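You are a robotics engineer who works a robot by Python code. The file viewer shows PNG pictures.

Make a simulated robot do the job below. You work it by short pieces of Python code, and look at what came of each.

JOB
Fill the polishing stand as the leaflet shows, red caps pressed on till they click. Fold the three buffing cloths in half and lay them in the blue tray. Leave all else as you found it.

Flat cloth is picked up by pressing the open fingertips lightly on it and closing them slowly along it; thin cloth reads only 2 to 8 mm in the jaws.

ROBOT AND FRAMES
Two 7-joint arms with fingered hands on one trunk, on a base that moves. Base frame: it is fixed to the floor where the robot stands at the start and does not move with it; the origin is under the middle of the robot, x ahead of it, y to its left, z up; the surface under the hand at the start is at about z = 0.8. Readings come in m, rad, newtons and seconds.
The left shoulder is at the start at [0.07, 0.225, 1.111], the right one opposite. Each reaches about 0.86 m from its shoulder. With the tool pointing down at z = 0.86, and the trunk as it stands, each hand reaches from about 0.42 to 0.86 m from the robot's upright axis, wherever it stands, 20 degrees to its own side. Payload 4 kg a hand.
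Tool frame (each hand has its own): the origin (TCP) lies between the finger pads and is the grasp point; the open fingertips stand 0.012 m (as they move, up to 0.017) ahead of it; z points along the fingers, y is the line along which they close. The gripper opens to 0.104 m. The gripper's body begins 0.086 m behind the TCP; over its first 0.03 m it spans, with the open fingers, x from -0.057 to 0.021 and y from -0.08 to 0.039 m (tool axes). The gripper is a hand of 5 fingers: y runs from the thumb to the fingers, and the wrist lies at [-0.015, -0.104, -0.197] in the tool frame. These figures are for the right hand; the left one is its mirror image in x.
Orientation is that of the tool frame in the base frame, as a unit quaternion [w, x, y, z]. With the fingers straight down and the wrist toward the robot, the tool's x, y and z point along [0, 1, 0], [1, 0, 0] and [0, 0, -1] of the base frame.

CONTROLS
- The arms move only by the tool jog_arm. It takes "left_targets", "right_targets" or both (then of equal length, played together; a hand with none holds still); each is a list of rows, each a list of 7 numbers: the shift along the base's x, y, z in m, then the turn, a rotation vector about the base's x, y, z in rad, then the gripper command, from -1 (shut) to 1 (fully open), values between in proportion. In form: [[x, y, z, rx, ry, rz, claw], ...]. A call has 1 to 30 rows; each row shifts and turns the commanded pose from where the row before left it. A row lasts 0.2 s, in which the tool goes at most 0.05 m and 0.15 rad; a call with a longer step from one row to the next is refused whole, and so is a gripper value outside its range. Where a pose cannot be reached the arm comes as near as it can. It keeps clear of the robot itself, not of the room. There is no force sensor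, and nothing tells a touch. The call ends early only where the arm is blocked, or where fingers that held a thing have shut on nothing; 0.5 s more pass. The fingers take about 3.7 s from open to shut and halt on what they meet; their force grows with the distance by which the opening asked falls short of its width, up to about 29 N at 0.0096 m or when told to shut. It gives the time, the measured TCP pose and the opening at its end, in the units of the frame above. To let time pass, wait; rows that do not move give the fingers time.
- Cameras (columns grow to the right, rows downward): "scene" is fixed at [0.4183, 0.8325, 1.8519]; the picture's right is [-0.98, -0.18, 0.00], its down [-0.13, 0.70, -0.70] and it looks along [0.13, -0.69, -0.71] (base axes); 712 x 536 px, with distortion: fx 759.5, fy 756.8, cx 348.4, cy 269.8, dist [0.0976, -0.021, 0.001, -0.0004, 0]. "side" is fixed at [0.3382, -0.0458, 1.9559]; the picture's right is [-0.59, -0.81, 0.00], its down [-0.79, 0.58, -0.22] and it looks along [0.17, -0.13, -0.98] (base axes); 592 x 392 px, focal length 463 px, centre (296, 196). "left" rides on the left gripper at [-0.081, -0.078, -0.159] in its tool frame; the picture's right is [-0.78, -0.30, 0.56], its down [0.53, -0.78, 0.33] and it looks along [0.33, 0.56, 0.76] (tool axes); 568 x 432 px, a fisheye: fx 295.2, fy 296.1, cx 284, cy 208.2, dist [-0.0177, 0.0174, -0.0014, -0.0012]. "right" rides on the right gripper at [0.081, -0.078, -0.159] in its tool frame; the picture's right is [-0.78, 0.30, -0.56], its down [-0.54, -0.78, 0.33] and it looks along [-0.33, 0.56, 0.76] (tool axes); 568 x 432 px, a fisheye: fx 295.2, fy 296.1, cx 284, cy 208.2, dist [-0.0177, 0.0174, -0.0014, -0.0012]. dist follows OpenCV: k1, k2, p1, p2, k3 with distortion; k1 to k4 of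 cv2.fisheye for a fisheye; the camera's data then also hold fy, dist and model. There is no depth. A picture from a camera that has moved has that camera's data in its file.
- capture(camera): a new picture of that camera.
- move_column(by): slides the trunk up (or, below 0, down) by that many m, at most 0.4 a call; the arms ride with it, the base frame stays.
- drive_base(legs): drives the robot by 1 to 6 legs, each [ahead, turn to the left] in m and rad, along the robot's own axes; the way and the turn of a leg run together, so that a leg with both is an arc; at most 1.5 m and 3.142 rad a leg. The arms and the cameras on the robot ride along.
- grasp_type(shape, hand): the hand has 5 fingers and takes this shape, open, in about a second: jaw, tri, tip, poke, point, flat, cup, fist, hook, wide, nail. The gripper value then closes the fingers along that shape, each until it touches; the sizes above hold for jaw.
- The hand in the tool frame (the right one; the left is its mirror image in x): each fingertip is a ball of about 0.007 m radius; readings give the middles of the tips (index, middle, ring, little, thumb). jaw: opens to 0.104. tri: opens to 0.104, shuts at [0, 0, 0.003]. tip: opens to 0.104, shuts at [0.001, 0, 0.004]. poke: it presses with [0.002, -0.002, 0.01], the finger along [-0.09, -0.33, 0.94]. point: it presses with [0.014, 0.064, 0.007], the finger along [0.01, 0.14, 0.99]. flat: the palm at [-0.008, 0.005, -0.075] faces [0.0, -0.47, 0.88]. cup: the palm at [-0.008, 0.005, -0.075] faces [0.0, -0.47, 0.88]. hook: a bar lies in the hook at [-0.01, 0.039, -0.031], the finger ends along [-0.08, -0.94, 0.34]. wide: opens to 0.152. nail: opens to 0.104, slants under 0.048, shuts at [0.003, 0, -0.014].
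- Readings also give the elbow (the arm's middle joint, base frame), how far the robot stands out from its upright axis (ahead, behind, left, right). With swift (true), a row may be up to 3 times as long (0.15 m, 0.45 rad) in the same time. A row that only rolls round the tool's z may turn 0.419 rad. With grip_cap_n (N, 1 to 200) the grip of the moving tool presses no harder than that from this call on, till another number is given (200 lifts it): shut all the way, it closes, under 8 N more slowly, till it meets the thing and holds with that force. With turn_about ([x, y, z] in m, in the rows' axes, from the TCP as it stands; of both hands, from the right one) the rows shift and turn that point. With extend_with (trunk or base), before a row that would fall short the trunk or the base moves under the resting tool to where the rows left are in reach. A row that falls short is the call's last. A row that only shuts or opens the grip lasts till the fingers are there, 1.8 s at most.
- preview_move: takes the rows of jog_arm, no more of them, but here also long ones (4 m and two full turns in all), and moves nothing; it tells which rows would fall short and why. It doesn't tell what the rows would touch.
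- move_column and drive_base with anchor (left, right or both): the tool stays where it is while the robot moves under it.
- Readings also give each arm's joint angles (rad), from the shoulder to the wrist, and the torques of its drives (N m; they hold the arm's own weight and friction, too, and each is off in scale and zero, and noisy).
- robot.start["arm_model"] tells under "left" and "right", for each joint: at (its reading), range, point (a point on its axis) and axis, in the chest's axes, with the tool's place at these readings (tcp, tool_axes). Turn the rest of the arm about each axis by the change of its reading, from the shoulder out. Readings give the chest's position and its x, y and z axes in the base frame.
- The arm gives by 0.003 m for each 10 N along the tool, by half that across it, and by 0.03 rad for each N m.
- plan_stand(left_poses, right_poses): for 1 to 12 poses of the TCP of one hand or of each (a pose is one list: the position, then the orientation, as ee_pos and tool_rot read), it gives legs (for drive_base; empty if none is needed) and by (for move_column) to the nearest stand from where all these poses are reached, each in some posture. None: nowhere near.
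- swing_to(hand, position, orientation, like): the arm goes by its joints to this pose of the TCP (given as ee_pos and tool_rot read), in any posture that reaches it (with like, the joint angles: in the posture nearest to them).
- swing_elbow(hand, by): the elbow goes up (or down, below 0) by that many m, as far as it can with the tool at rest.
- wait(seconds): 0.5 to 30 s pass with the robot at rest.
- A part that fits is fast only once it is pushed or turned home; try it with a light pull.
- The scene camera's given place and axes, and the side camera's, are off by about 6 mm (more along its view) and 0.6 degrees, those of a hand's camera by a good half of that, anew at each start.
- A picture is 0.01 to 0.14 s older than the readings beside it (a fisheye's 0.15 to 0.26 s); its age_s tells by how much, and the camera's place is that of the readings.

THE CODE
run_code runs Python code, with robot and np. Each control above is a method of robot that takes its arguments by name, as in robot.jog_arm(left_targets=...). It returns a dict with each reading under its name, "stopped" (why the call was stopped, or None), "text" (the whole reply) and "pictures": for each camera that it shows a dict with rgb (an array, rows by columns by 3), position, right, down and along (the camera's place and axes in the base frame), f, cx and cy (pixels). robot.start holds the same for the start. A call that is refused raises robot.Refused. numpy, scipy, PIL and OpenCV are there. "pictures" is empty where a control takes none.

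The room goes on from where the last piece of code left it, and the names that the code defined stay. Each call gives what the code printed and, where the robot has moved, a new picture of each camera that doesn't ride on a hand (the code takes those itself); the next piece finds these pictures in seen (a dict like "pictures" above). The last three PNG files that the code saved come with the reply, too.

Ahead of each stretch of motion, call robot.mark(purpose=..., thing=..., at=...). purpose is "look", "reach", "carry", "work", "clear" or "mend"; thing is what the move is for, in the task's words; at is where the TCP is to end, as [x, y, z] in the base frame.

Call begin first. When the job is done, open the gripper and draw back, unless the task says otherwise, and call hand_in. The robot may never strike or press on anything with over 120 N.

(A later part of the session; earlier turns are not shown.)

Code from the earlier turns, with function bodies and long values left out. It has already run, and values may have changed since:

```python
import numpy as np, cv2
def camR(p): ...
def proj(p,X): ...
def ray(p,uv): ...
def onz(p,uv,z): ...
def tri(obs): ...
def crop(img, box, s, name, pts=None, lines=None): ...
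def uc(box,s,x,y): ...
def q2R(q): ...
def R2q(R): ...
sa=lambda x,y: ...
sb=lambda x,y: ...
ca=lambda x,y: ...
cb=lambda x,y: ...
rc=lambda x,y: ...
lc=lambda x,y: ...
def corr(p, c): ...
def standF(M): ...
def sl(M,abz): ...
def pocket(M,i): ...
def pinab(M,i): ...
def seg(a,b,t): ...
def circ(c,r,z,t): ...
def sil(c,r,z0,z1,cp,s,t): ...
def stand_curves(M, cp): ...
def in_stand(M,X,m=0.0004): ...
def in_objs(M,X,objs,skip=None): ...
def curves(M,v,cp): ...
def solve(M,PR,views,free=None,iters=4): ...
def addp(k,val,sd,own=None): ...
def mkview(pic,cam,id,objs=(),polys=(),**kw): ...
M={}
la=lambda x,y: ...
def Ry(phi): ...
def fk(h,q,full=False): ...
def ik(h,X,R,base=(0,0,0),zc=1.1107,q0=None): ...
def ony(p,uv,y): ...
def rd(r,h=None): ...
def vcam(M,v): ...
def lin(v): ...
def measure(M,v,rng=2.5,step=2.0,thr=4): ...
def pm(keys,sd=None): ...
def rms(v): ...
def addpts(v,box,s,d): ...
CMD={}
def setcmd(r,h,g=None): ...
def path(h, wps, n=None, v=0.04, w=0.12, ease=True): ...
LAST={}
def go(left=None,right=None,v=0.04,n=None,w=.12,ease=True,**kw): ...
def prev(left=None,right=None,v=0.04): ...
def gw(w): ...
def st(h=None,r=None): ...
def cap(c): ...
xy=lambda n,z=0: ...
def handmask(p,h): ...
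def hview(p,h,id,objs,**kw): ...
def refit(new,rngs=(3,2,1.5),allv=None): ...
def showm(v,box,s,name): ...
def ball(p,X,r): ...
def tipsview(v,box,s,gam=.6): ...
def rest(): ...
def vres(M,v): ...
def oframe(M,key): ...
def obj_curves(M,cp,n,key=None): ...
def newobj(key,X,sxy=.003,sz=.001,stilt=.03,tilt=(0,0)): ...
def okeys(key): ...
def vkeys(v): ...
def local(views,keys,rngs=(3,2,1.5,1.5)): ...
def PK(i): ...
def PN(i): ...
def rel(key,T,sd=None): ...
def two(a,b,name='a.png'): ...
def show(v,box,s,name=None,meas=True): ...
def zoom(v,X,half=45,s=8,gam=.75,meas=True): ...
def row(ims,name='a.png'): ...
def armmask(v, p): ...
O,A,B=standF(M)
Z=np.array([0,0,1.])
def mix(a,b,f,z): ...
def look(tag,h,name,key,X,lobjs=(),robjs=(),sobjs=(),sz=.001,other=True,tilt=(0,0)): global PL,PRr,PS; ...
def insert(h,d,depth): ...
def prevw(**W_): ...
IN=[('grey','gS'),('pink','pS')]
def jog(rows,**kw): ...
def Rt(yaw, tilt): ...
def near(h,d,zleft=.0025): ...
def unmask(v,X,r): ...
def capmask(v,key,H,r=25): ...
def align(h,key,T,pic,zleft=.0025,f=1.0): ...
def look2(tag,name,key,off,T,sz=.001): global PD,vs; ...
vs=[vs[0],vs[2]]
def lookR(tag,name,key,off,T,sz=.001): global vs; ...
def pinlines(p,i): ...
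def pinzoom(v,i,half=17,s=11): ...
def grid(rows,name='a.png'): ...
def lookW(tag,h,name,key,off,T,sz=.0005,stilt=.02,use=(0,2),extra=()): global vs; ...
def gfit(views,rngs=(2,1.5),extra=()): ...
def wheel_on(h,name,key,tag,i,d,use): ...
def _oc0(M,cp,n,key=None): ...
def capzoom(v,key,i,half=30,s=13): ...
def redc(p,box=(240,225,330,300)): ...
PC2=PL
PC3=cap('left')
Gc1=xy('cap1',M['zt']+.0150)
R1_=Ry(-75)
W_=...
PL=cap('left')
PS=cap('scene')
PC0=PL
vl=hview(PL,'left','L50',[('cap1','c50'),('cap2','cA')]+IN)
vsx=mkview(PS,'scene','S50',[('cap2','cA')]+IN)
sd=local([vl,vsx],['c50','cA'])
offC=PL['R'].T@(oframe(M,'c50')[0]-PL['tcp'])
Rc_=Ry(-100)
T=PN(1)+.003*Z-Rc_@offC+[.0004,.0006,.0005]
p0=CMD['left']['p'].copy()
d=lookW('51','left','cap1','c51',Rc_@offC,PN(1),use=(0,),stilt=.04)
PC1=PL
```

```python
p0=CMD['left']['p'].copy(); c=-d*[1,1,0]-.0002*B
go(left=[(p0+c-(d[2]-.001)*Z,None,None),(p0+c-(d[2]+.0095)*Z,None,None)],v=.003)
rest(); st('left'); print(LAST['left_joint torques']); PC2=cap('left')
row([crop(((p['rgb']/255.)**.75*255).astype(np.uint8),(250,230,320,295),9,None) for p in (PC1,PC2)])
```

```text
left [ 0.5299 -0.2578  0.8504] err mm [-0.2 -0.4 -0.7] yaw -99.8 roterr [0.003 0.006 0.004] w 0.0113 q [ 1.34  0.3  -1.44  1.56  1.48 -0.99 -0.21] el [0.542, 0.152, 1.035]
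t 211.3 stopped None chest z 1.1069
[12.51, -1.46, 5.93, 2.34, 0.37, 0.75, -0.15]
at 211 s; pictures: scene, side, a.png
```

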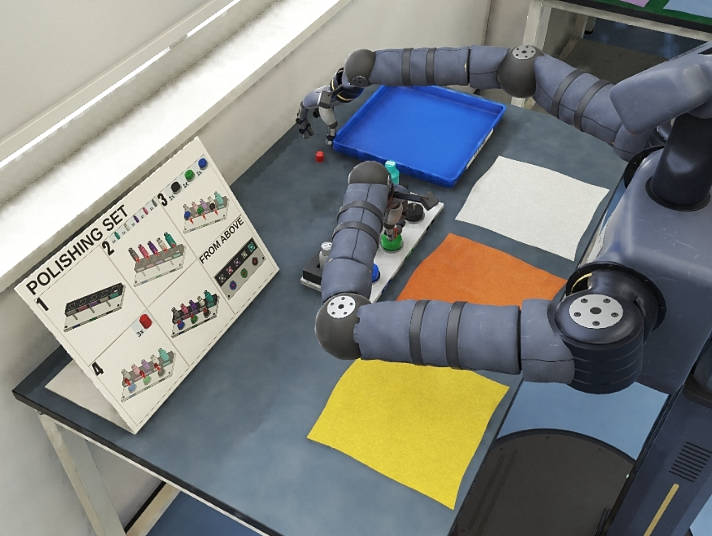

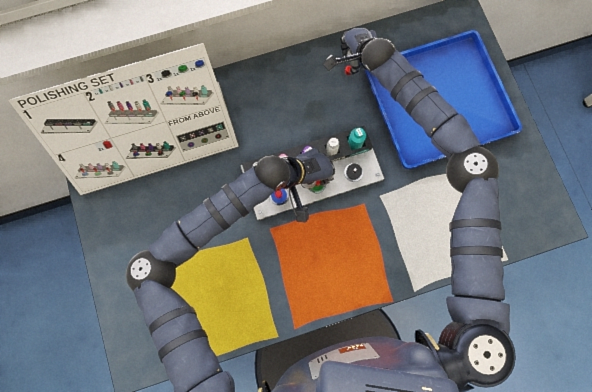

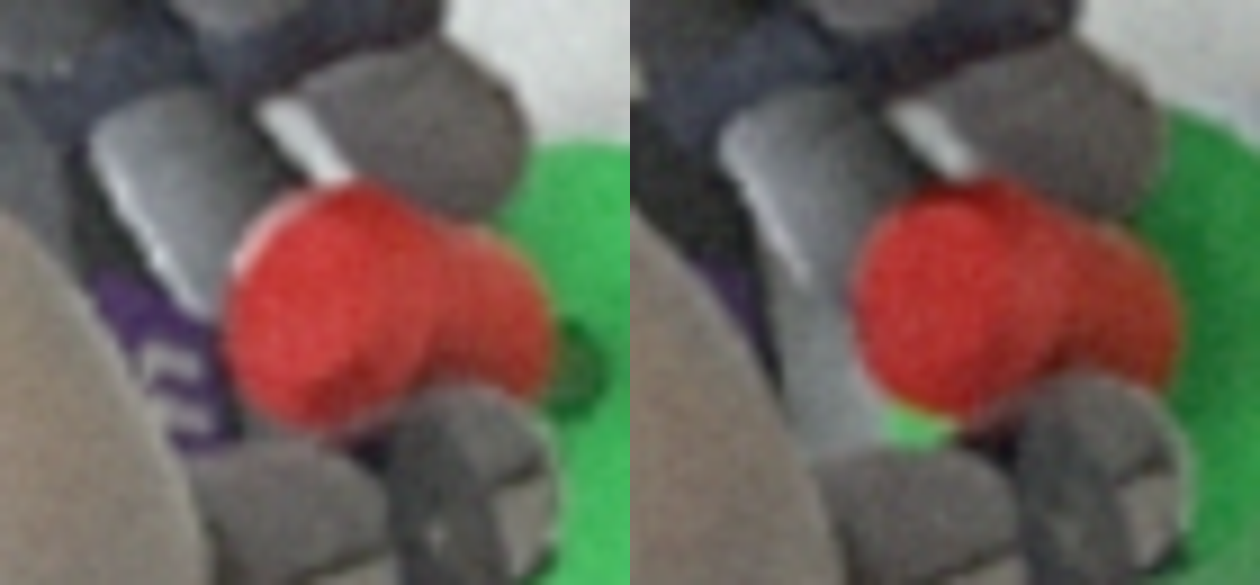

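```python
p0=CMD['left']['p'].copy()
robot.mark(purpose='clear',thing='red cap',at=(p0+.03*Z).tolist())
jog({'left':[[0,0,-.001,0,0,0,-1],[0,0,0,0,0,0,gw(.03)]]})
pt=np.array([-.002,-.002,.01]); top=PN(1)+(M['ctH']-.0105)*Z; Pp=top-Rc_@pt
go(left=[(p0+.015*Z,None,None),(Pp+.014*Z,None,None)],v=.012)
r=robot.grasp_type(shape='poke',hand='left'); LAST.update(r); CMD['left']['g']=1.0
rest(); st('left'); print(np.array(LAST['left_fingertips'])); PL=cap('left')
newobj('cB',PN(1)-.0105*Z,sz=.003,sxy=.0003,stilt=.01); vl=hview(PL,'left','L52',[('cap1','cB')]+IN); unmask(vl,PN(1),22); local([vl],['cB']); rel('cB',PN(1))
a=zoom(vl,PN(1)+.01*Z,60,7); row([a,tipsview(vl,vl['box'][0],7)])
```

```text
left [ 0.5326 -0.2606  0.8789] err mm [-0.4 -0.  -1.2] yaw -99.8 roterr [0.003 0.006 0.004] w 0.0 q [ 1.39  0.3  -1.43  1.56  1.52 -1.02 -0.2 ] el [0.545, 0.149, 1.053]
t 216.2 stopped None chest z 1.1075
[[-0.0067 -0.017  -0.0076]
 [ 0.0086 -0.0043 -0.0469]
 [ 0.0253 -0.0074 -0.0549]
 [ 0.0382 -0.0094 -0.0622]
 [-0.0151  0.0064 -0.037 ]]
cB base [ 0.5312 -0.2582  0.8356] minus target: a -0.11 b 0.05 z -10.26 mm axis a,b deg [-0.3  0. ] sd
at 216 s; pictures: scene, side, a.png
```

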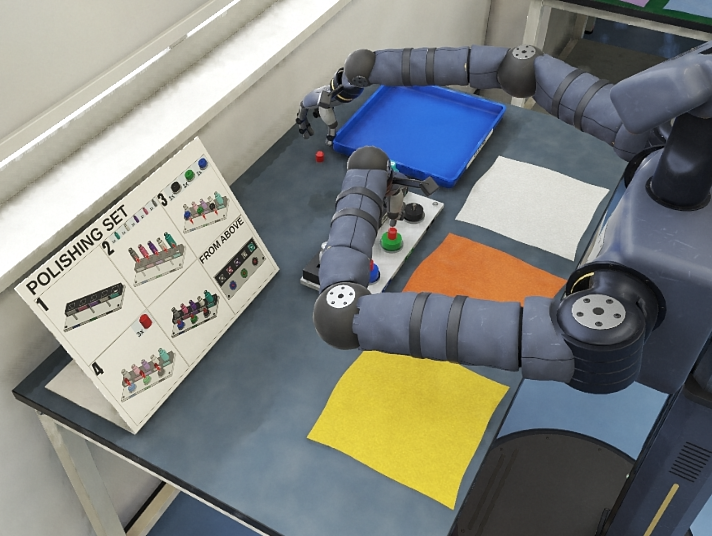

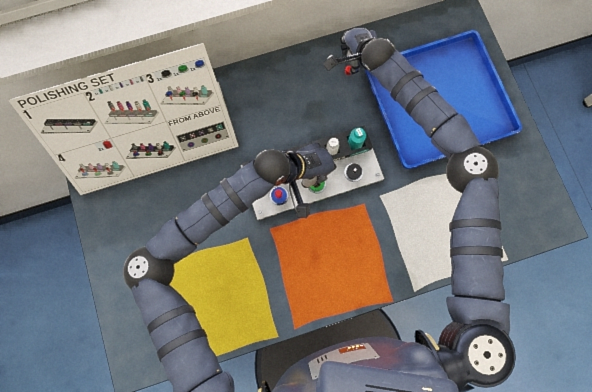

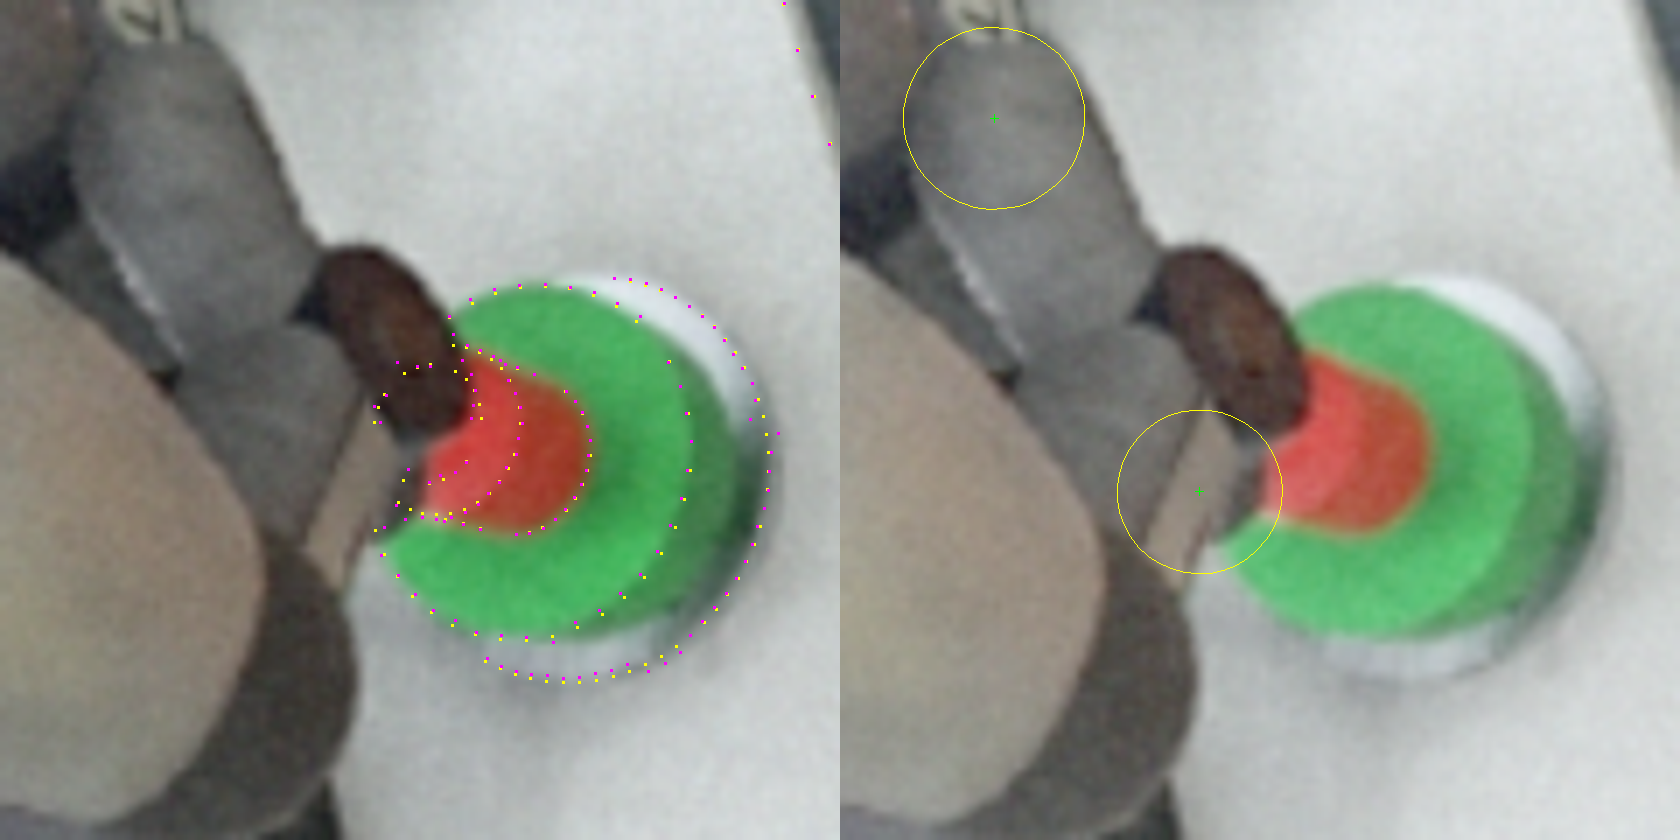

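```python
print(r['left_fingertips'], r['stopped'])
r=robot.wait(seconds=1.0); LAST.update(r); print(r['left_fingertips'],r['left_shape'],r['left_width'])
PL=cap('left'); PS=cap('scene'); PRr=cap('right')
row([crop(PL['rgb'],(130,130,350,380),3.5,None),crop(PS['rgb'],(350,160,440,260),9,None)])
```

```text
[[-0.0034, -0.0057, 0.0015], [0.009, -0.0026, -0.0419], [0.0251, -0.0068, -0.0487], [0.0386, -0.0086, -0.0564], [-0.0162, 0.0057, -0.0374]] None
[[-0.0017, 0.0011, 0.0025], [0.0086, -0.0043, -0.0469], [0.0253, -0.0074, -0.0549], [0.0372, -0.0094, -0.0615], [-0.0058, -0.0042, -0.0398]] poke 0.0
at 217 s; pictures: scene, side, a.png
```

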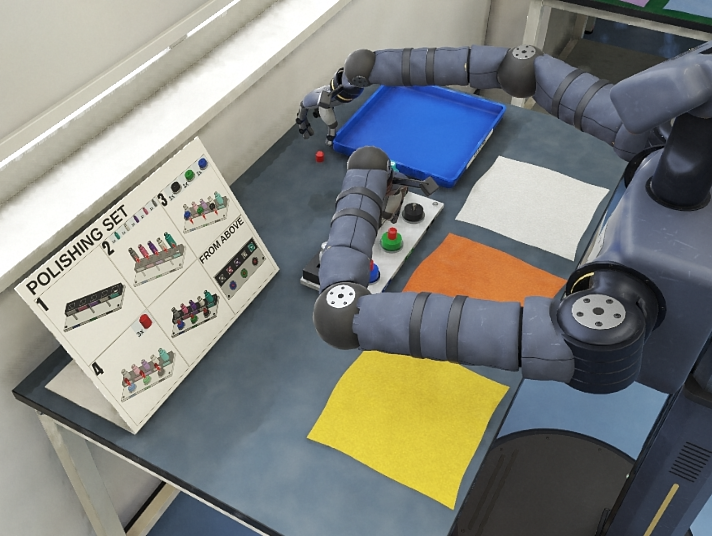

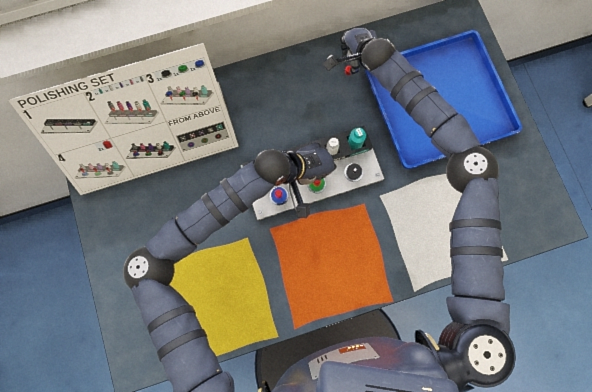

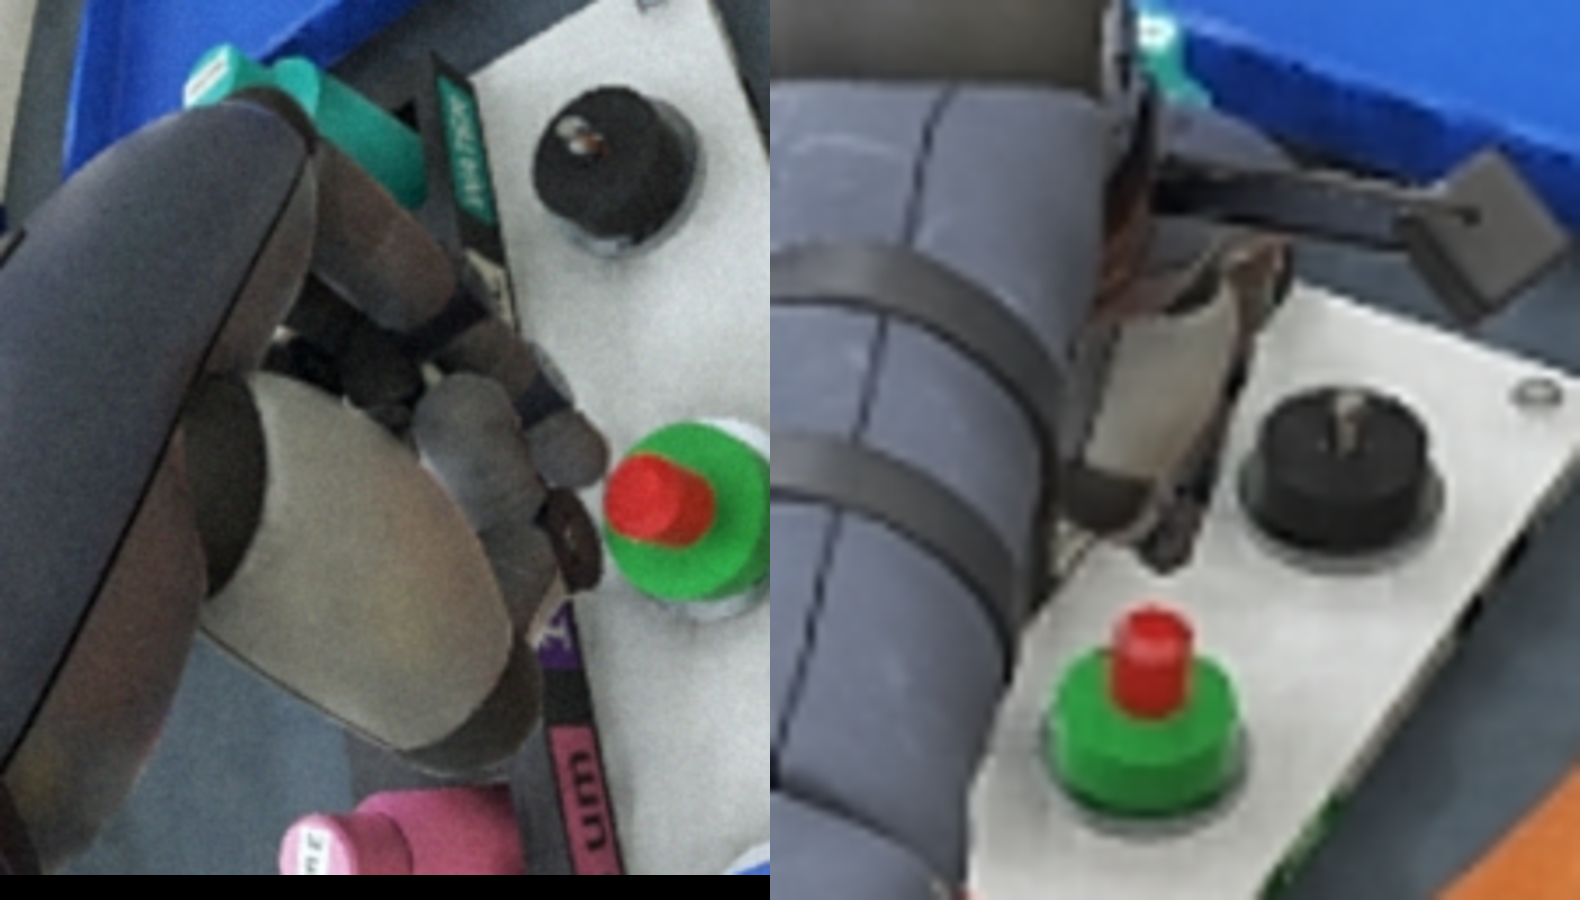

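```python
SB0=PS
def tipw(h,i=0): return np.array(LAST[h+'_ee_pos'])+q2R(LAST[h+'_tool_rot'])@np.array(LAST[h+'_fingertips'][i])
def prs(h):
    e=np.array(LAST[h+'_ee_pos'])-CMD[h]['p']; print('cmd z %.4f'%CMD[h]['p'][2],'err',np.round(e*1e3,1),'tip',tipw(h),LAST[h+'_fingertips'][0],LAST[h+'_joint torques'])
tipc=np.array([-.0017,.0005,.0028]); topB=oframe(M,'cB')[0]+M['ctH']*Z
Pp=topB+.006*Z-Rc_@tipc+[.0004,0,0]
robot.mark(purpose='work',thing='red cap',at=(Pp-.003*Z).tolist())
go(left=[(Pp+.005*Z,None,1),(Pp+.001*Z,None,1)],v=.006); prs('left')
for i in range(4):
    jog({'left':[[0,0,-.0025,0,0,0,1]]}); prs('left')
PL=cap('left'); PS=cap('scene')
row([crop(PL['rgb'],(240,210,340,310),7,None),crop(PS['rgb'],(365,205,420,260),13,None)])
```

```text
cmd z 0.8661 err [-0.2 -0.2 -0. ] tip [ 0.5301 -0.2569  0.8647] [-0.0033, -0.0007, 0.0014] [12.0, -1.0, 5.64, 2.48, 0.15, 1.02, -0.17]
cmd z 0.8636 err [-0.6 -0.4  2.1] tip [ 0.5318 -0.2574  0.8625] [-0.0011, -0.0008, 0.0032] [11.01, -1.24, 4.15, 2.16, 0.0, 0.71, -0.26]
cmd z 0.8611 err [-1.2 -1.4  3.5] tip [ 0.5303 -0.2586  0.8615] [-0.002, -0.0005, 0.0031] [10.63, -1.0, 4.07, 1.27, -0.42, -0.08, -0.38]
cmd z 0.8586 err [-1.3 -1.2  5.8] tip [ 0.5302 -0.2584  0.8613] [-0.002, -0.0005, 0.0031] [9.27, 0.06, 3.05, 1.5, -0.61, -0.28, -0.35]
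cmd z 0.8561 err [-1.5 -1.3  8.2] tip [ 0.53   -0.2585  0.8612] [-0.002, -0.0005, 0.0031] [8.59, -0.19, 1.85, 0.99, -0.7, -0.86, -0.47]
at 221 s; pictures: scene, side, a.png
```

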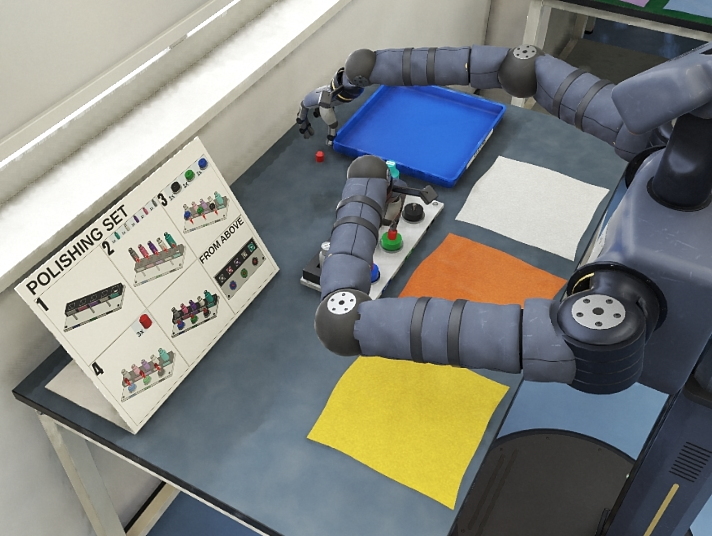

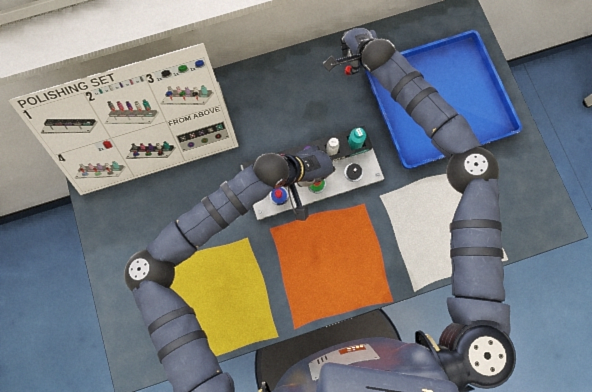

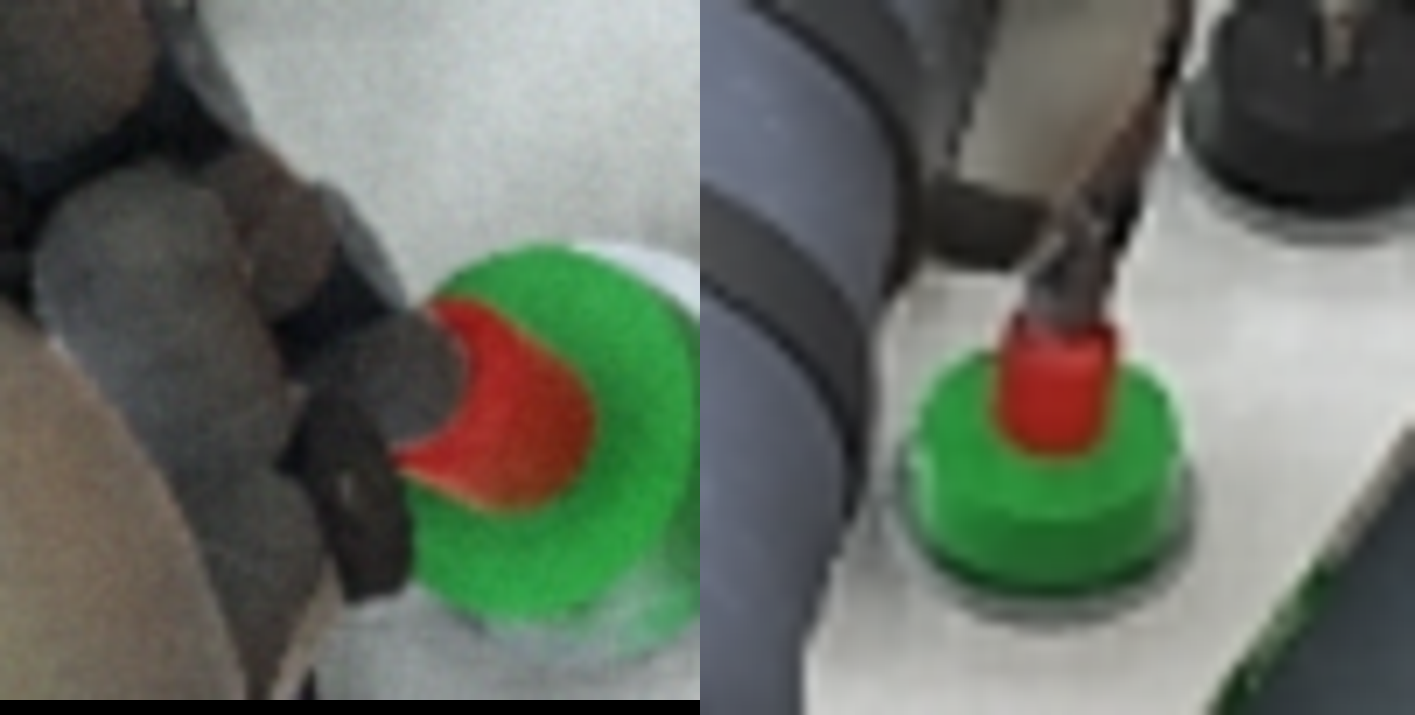

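```python
def Fest(h,tau0,tau=None,tip=None):
    q=LAST[h+'_joint angles']; x,r_,pts,axs=fk(h,q,True); tau=np.array(tau if tau is not None else LAST[h+'_joint torques'])
    J=np.cross(axs,x-pts); dt=tau-np.array(tau0); F=np.linalg.lstsq(J,-dt,rcond=None)[0]; return F,J[:,2],dt
tau0=[12.2,-1.2,5.8,2.4,0.25,0.9,-0.16]
print(Fest('left',tau0))
def capH(name,key,i,pics):
    vv=[]
    for cam,p in pics:
        o=[x for x in IN if x[1]!=key]+[(name,key)]
        v=hview(p,cam,'X'+cam,o) if cam!='scene' else mkview(p,cam,'Xs',o)
        if cam!='scene': unmask(v,PN(i)-.008*Z,14)
        else: v['stand']=False
        v['skip']=[key+'.top']; vv.append(v)
    local(vv,[key]); rel(key,PN(i)); return vv
vv=capH('cap1','cB',1,[('scene',SB0)]); vv=capH('cap1','cB',1,[('scene',PS)]); vv=capH('cap1','cB',1,[('left',PL)])
row([crop(p['rgb'],(375,220,410,255),18,None) for p in (SB0,PS)]+[zoom(vv[0],PN(1),30,10)])
```

```text
(array([-0.9899, -1.0173,  9.2514]), array([ 0.4376, -0.0655,  0.4228,  0.0817,  0.0344,  0.1011,  0.0092]), array([-3.61,  1.01, -3.95, -1.41, -0.95, -1.76, -0.31]))
cB base [ 0.5313 -0.2582  0.8358] minus target: a -0.02 b -0.01 z -10.02 mm axis a,b deg [-0. -0.] sd 
cB base [ 0.5313 -0.2582  0.8351] minus target: a -0.03 b -0.01 z -10.67 mm axis a,b deg [-0. -0.] sd 
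cB base [ 0.5313 -0.2582  0.8345] minus target: a -0.04 b 0.01 z -11.27 mm axis a,b deg [-0.2 -0.2] sd
at 221 s; pictures: a.png
```

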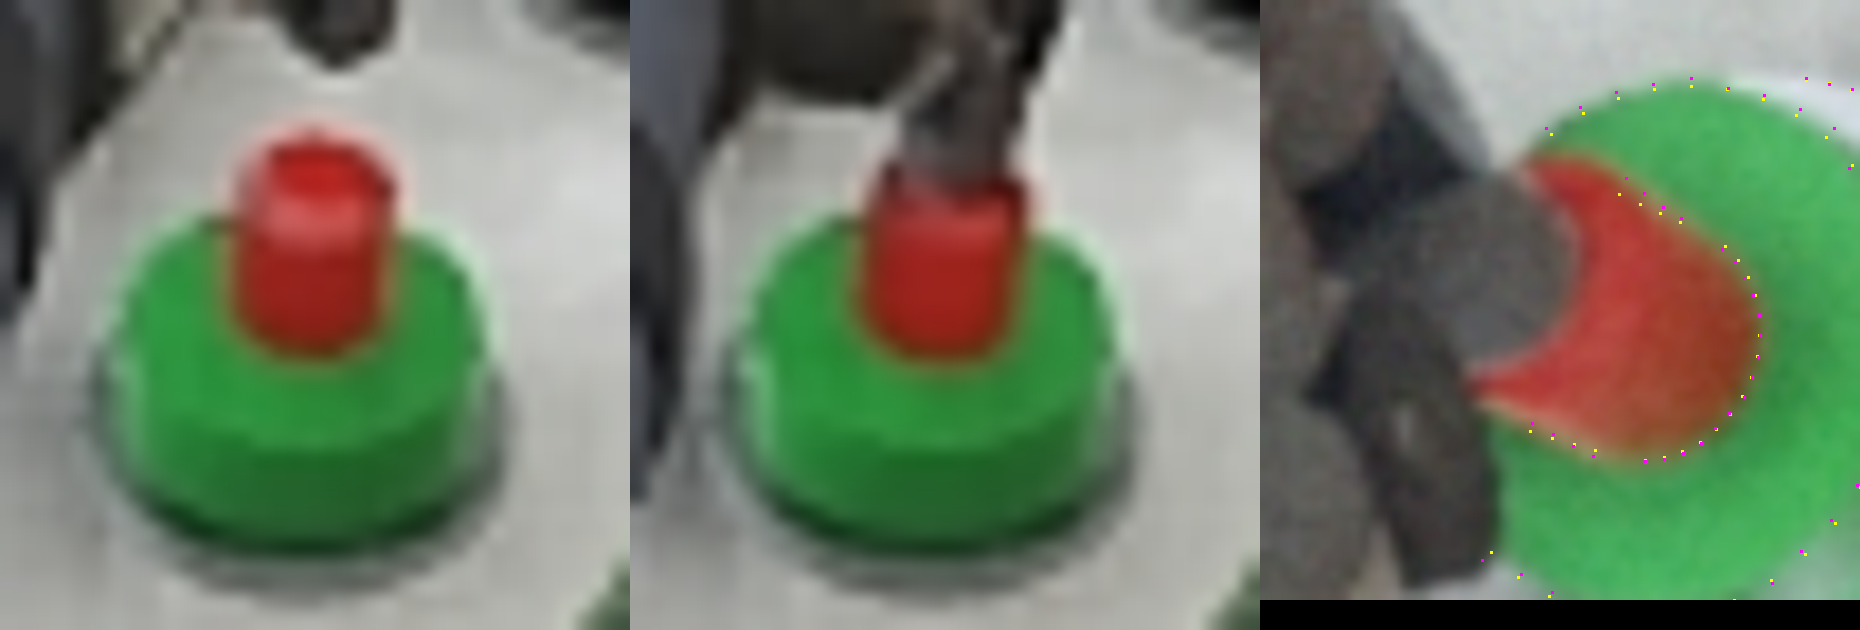

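```python
st('left')
for i in range(4):
    jog({'left':[[0,0,-.003,0,0,0,1]]}); prs('left'); print('   F',Fest('left',tau0)[0])
    tw=tipw('left')
    if np.linalg.norm((tw-topB)[:2])>.004 or tw[2]<.8597: break
st('left'); PL=cap('left'); PS=cap('scene')
vv=capH('cap1','cB',1,[('scene',PS)]); vv=capH('cap1','cB',1,[('left',PL)])
row([crop(p['rgb'],(375,220,410,255),18,None) for p in (SB0,PS)]+[zoom(vv[0],PN(1),30,10)])
```

```text
left [ 0.5319 -0.2593  0.8643] err mm [-1.5 -1.3  8.2] yaw -99.8 roterr [-0.01   0.003  0.004] w 0.0 q [ 1.36  0.3  -1.44  1.56  1.5  -1.   -0.22] el [0.544, 0.152, 1.043]
t 221.2 stopped None chest z 1.1076
cmd z 0.8531 err [-1.5 -1.6 10.8] tip [ 0.5302 -0.2582  0.8608] [-0.0019, -0.0011, 0.0031] [6.93, -0.3, 0.41, 1.13, -0.78, -1.16, -0.54]
   F [-0.2245 -0.7358 12.5477]
cmd z 0.8501 err [-1.6 -2.7 13.8] tip [ 0.5294 -0.2599  0.8616] [-0.0025, -0.0004, 0.0023] [5.94, 0.08, -0.7, 0.83, -0.87, -1.96, -0.45]
   F [ 0.367  -1.9359 14.6104]
cmd z 0.8471 err [-1.6 -2.2 16.4] tip [ 0.5298 -0.2579  0.862 ] [-0.0024, -0.0019, 0.0015] [3.99, 0.32, -2.5, 0.7, -1.0, -2.21, -0.46]
   F [ 0.6557 -1.7937 18.7977]
cmd z 0.8441 err [-1.7 -3.9 19.5] tip [ 0.5297 -0.2597  0.8621] [-0.0024, -0.0019, 0.0015] [2.76, 1.53, -3.56, 0.15, -1.39, -3.48, -0.6]
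   F [ 1.2233 -4.6676 20.8831]
left [ 0.5317 -0.2619  0.8636] err mm [-1.7 -3.9 19.5] yaw -99.8 roterr [-0.022  0.002  0.004] w 0.0 q [ 1.35  0.3  -1.43  1.55  1.5  -0.99 -0.22] el [0.543, 0.151, 1.04]
t 223.5 stopped None chest z 1.1076
cB base [ 0.5313 -0.2582  0.8353] minus target: a -0.05 b -0.02 z -10.51 mm axis a,b deg [-0. -0.] sd 
cB base [ 0.5313 -0.2582  0.8342] minus target: a -0.00 b 0.06 z -11.57 mm axis a,b deg [-0.2 -0.2] sd
at 223 s; pictures: scene, side, a.png
```

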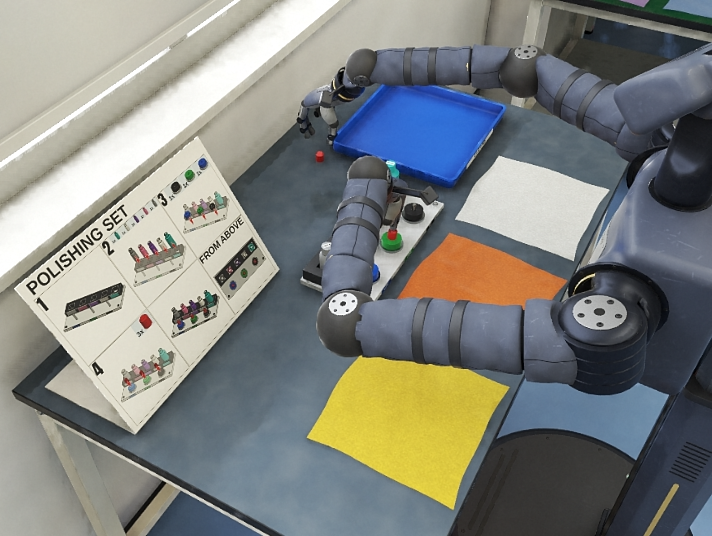

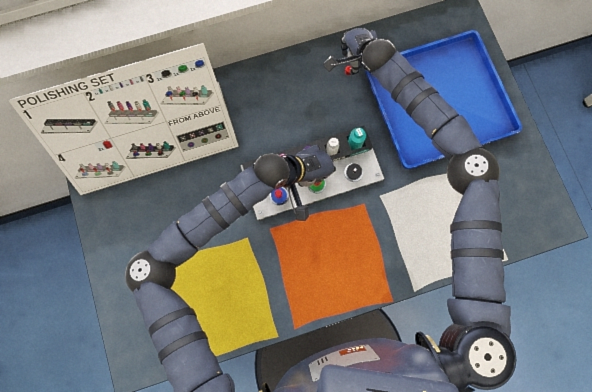

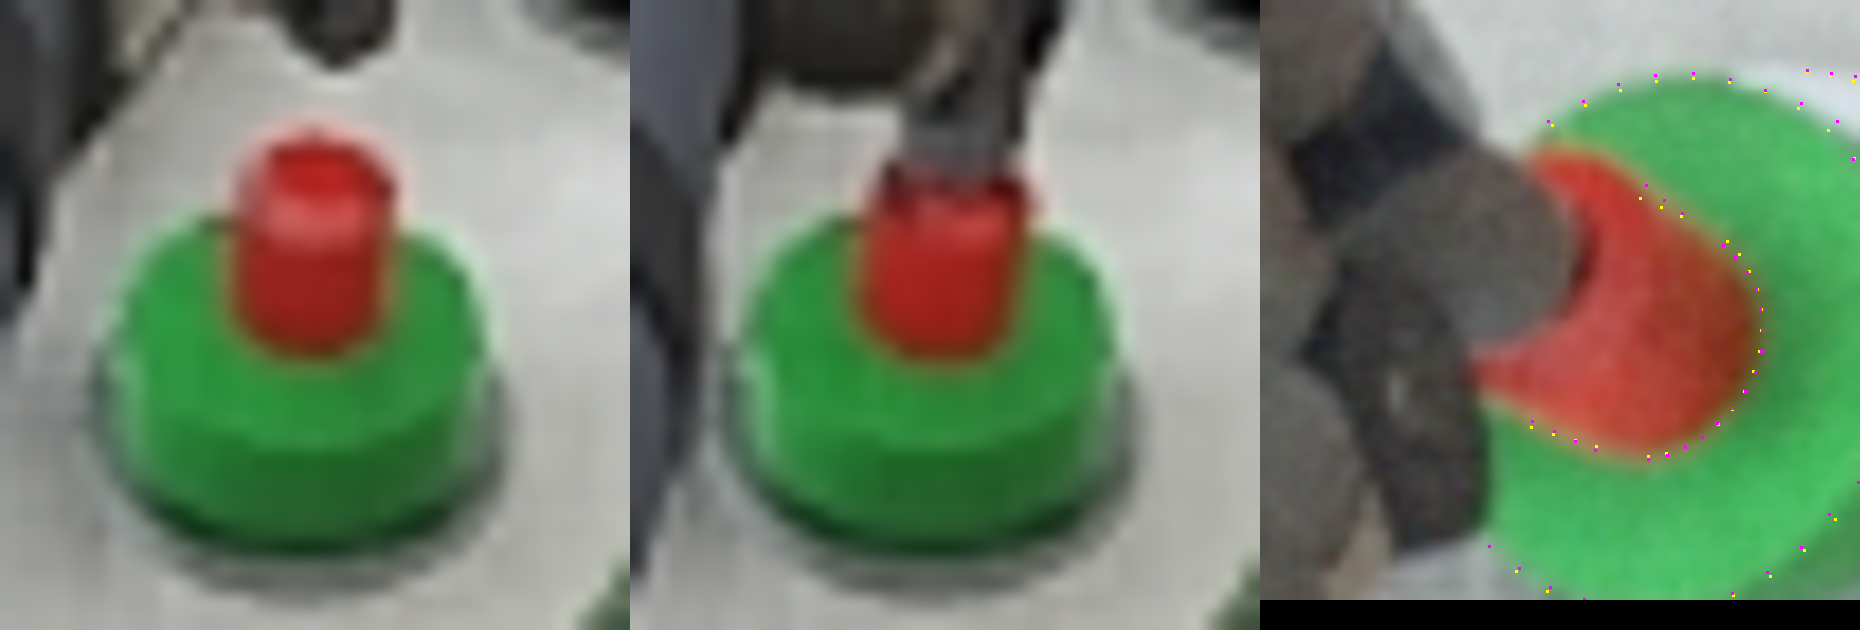

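```python
topA=oframe(M,'cA')[0]+M['ctH']*Z; PA=topA+.006*Z-Rc_@tipc+[.0008,.0003,0]
robot.mark(purpose='reach',thing='red cap',at=PA.tolist())
p0=CMD['left']['p'].copy()
go(left=[(Pp+.008*Z,None,None),(mix(Pp,PA,.25,Pp[2]+.016),None,None),(mix(Pp,PA,.9,Pp[2]+.012),None,None),(PA+.003*Z,None,None)],v=.016); prs('left'); tau0=LAST['left_joint torques']
PL=cap('left'); vv=capH('cap2','cA',0,[('left',PL)]); a=zoom(vv[0],PN(0),30,10); PS=cap('scene'); capH('cap1','cB',1,[('scene',PS)]); SB1=PS
robot.mark(purpose='work',thing='red cap',at=(PA-.001*Z).tolist())
jog({'left':[[0,0,-.002,0,0,0,1]]*2}); prs('left')
jog({'left':[[0,0,-.003,0,0,0,1]]*6}); prs('left'); print('   F',Fest('left',tau0)[0])
PL=cap('left'); vv=capH('cap2','cA',0,[('left',PL)])
row([a,zoom(vv[0],PN(0),30,10)])
```

```text
cmd z 0.8677 err [-0.6  0.3 -0.7] tip [ 0.5617 -0.1636  0.864 ] [-0.0025, 0.0013, 0.003] [12.03, -0.77, 6.36, 2.41, 0.51, 1.11, -0.17]
cA base [ 0.5625 -0.1635  0.8349] minus target: a -0.08 b -0.10 z -10.93 mm axis a,b deg [-0.1 -0.2] sd 
cB base [ 0.5313 -0.2582  0.8351] minus target: a 0.01 b 0.01 z -10.74 mm axis a,b deg [0. 0.] sd 
cmd z 0.8637 err [-0.8 -0.5  2.3] tip [ 0.5613 -0.1623  0.8628] [-0.003, -0.0007, 0.0032] [10.53, -0.78, 4.87, 1.76, 0.0, 0.72, -0.22]
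cmd z 0.8457 err [-1.4 -5.  17.9] tip [ 0.5609 -0.1635  0.862 ] [-0.0034, -0.004, 0.0015] [2.48, 3.69, -3.22, 0.15, -1.95, -3.61, -0.6]
   F [ 2.3957 -8.7353 20.5206]
cA base [ 0.5625 -0.1635  0.8337] minus target: a -0.09 b -0.07 z -12.12 mm axis a,b deg [-0.1 -0.2] sd
at 228 s; pictures: scene, side, a.png
```

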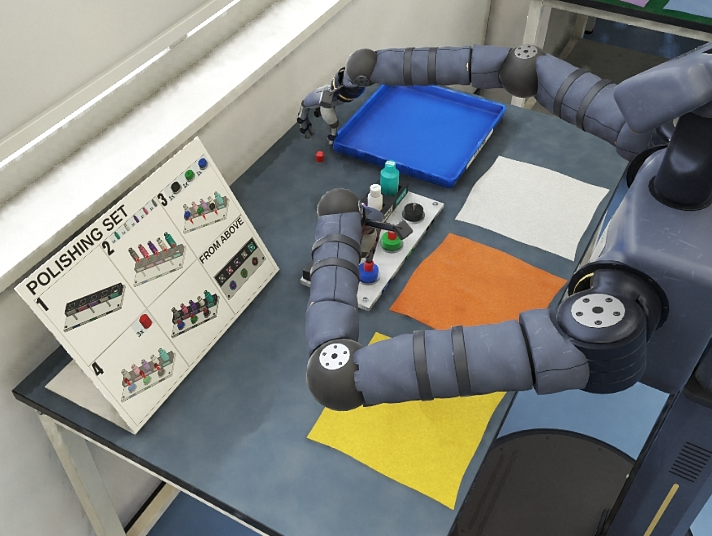

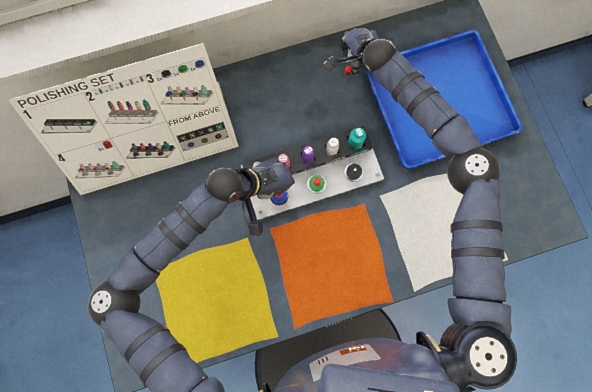

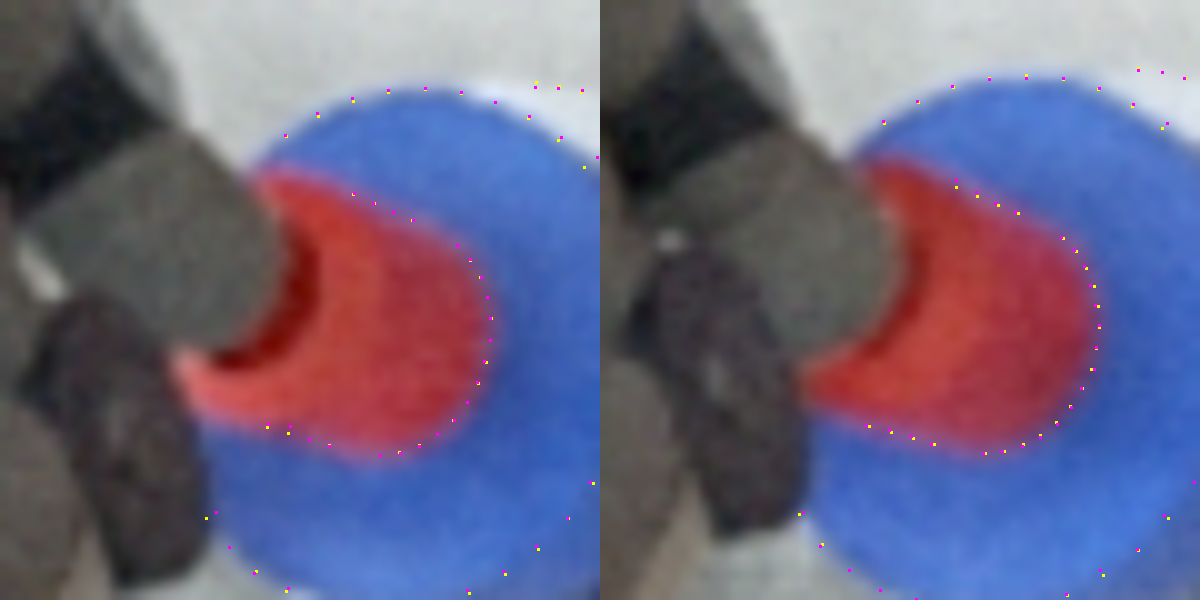

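```python
robot.mark(purpose='clear',thing='red cap',at=(PA+.014*Z).tolist())
go(left=[(PA+.014*Z,None,None)],v=.012)
r=robot.grasp_type(shape='tri',hand='left'); LAST.update(r); CMD['left']['g']=1.0
def pulltest(h,name,key,i,Rr_,corr_=np.zeros(3),via=()):
    G=oframe(M,key)[0]*[1,1,0]+(PN(i)[2]-.011+.0155)*Z+corr_
    robot.mark(purpose='reach',thing='red cap',at=G.tolist())
    go(**{h:list(via)+[(G+.012*Z,Rr_,gw(.03)),(G,None,gw(.03))]},v=.016)
    robot.mark(purpose='work',thing='red cap',at=(G+.003*Z).tolist())
    jog({h:[[0,0,0,0,0,0,-1]]},grip_cap_n=5); rest(); st(h)
    if LAST[h+'_width']>.016: jog({h:[[0,0,0,0,0,0,-1]]}); rest(); st(h)
    p1=cap(h); t0=LAST[h+'_joint torques']; z0=LAST[h+'_ee_pos'][2]
    jog({h:[[0,0,.00175,0,0,0,-1]]*2}); rest(); st(h); p2=cap(h); print('tcp rose %.1f mm'%((LAST[h+'_ee_pos'][2]-z0)*1e3),'F',Fest(h,t0)[0])
    ims=[]
    for p in (p1,p2): vv=capH(name,key,i,[(h,p)]); ims.append(zoom(vv[0],PN(i),40,8))
    row(ims)
jog({'left':[[0,0,0,0,0,0,gw(.035)]]})
pulltest('left','cap2','cA',0,Rc_,corr_=np.array([0,.0004,.0005]))
```

```text
left [ 0.5619 -0.1635  0.8499] err mm [-0.6 -0.4 -0.9] yaw -99.8 roterr [0.002 0.004 0.004] w 0.0127 q [ 1.3   0.57 -1.4   1.71  1.57 -1.01 -0.35] el [0.536, 0.241, 1.036]
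t 236.0 stopped None chest z 1.1084
left [ 0.562  -0.1636  0.852 ] err mm [-0.5 -0.5 -2.3] yaw -99.8 roterr [0.003 0.006 0.004] w 0.0116 q [ 1.31  0.57 -1.4   1.71  1.57 -1.02 -0.35] el [0.537, 0.241, 1.037]
t 237.4 stopped None chest z 1.1083
tcp rose 2.1 mm F [-1.2158  0.787  -2.5533]
cA base [ 0.5625 -0.1635  0.8346] minus target: a -0.04 b -0.06 z -11.16 mm axis a,b deg [-0.  0.] sd 
cA base [ 0.5626 -0.1634  0.8343] minus target: a -0.00 b 0.08 z -11.52 mm axis a,b deg [-0. -0.] sd
at 237 s; pictures: scene, side, a.png
```

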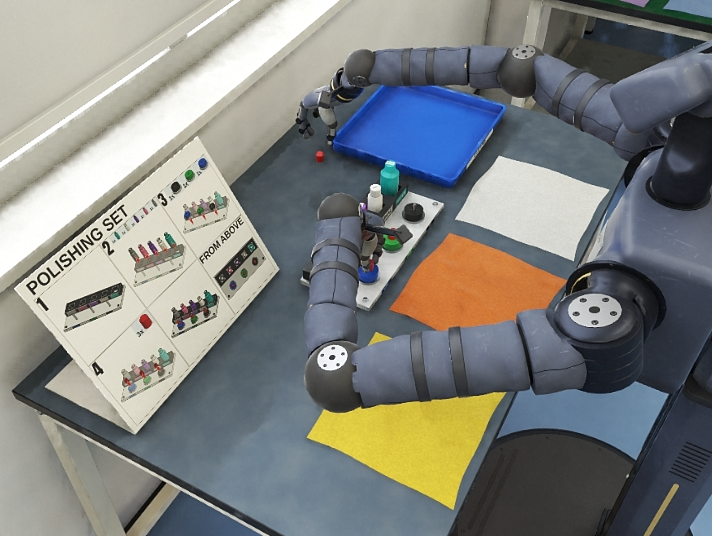

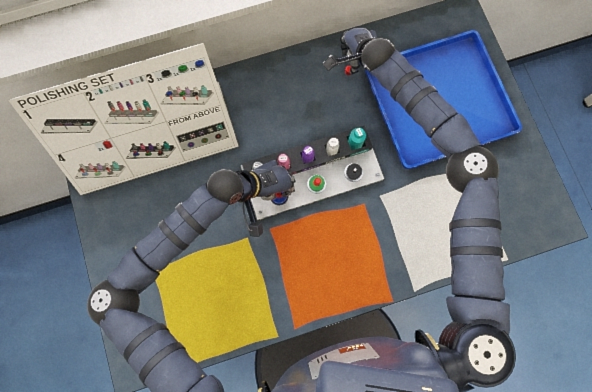

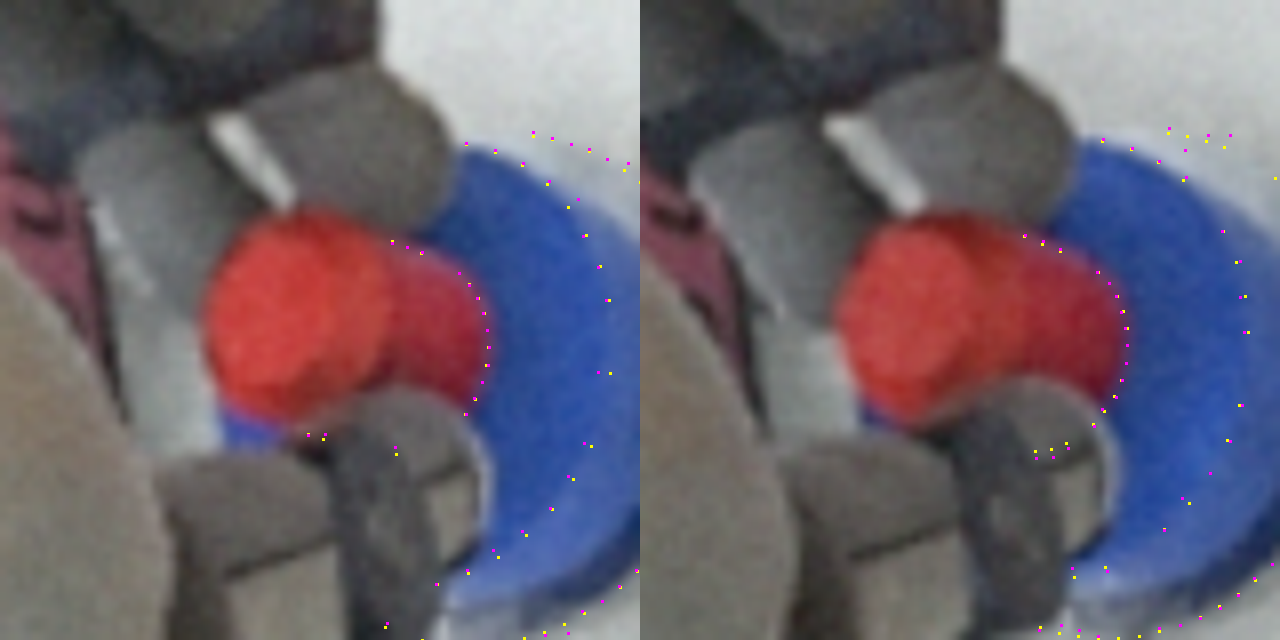

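```python
p0=CMD['left']['p'].copy()
robot.mark(purpose='clear',thing='red cap',at=(p0+.025*Z).tolist())
jog({'left':[[0,0,0,0,0,0,gw(.03)]]})
pulltest('left','cap1','cB',1,Rc_,corr_=np.array([.0004,.0004,.0005]),via=[(p0+.016*Z,None,None),(mix(p0,PN(1),.3,.879),None,None),(mix(p0,PN(1),.88,.877),None,None)])
```

```text
left [ 0.5313 -0.258   0.8499] err mm [-0.4 -0.2 -0.9] yaw -99.8 roterr [0.003 0.006 0.004] w 0.0116 q [ 1.33  0.3  -1.44  1.56  1.48 -1.   -0.22] el [0.542, 0.152, 1.035]
t 243.5 stopped None chest z 1.1087
left [ 0.5315 -0.2582  0.853 ] err mm [-0.2 -0.4 -1.3] yaw -99.8 roterr [0.003 0.006 0.004] w 0.0116 q [ 1.34  0.3  -1.44  1.56  1.48 -1.   -0.22] el [0.542, 0.151, 1.036]
t 244.6 stopped None chest z 1.1087
tcp rose 3.1 mm F [ 0.0622 -0.5402 -0.5062]
cB base [ 0.5312 -0.2583  0.8353] minus target: a -0.13 b -0.14 z -10.52 mm axis a,b deg [-0. -0.] sd 
cB base [ 0.5313 -0.2583  0.8366] minus target: a -0.03 b -0.06 z -9.23 mm axis a,b deg [-0. -0.] sd
at 245 s; pictures: scene, side, a.png
```

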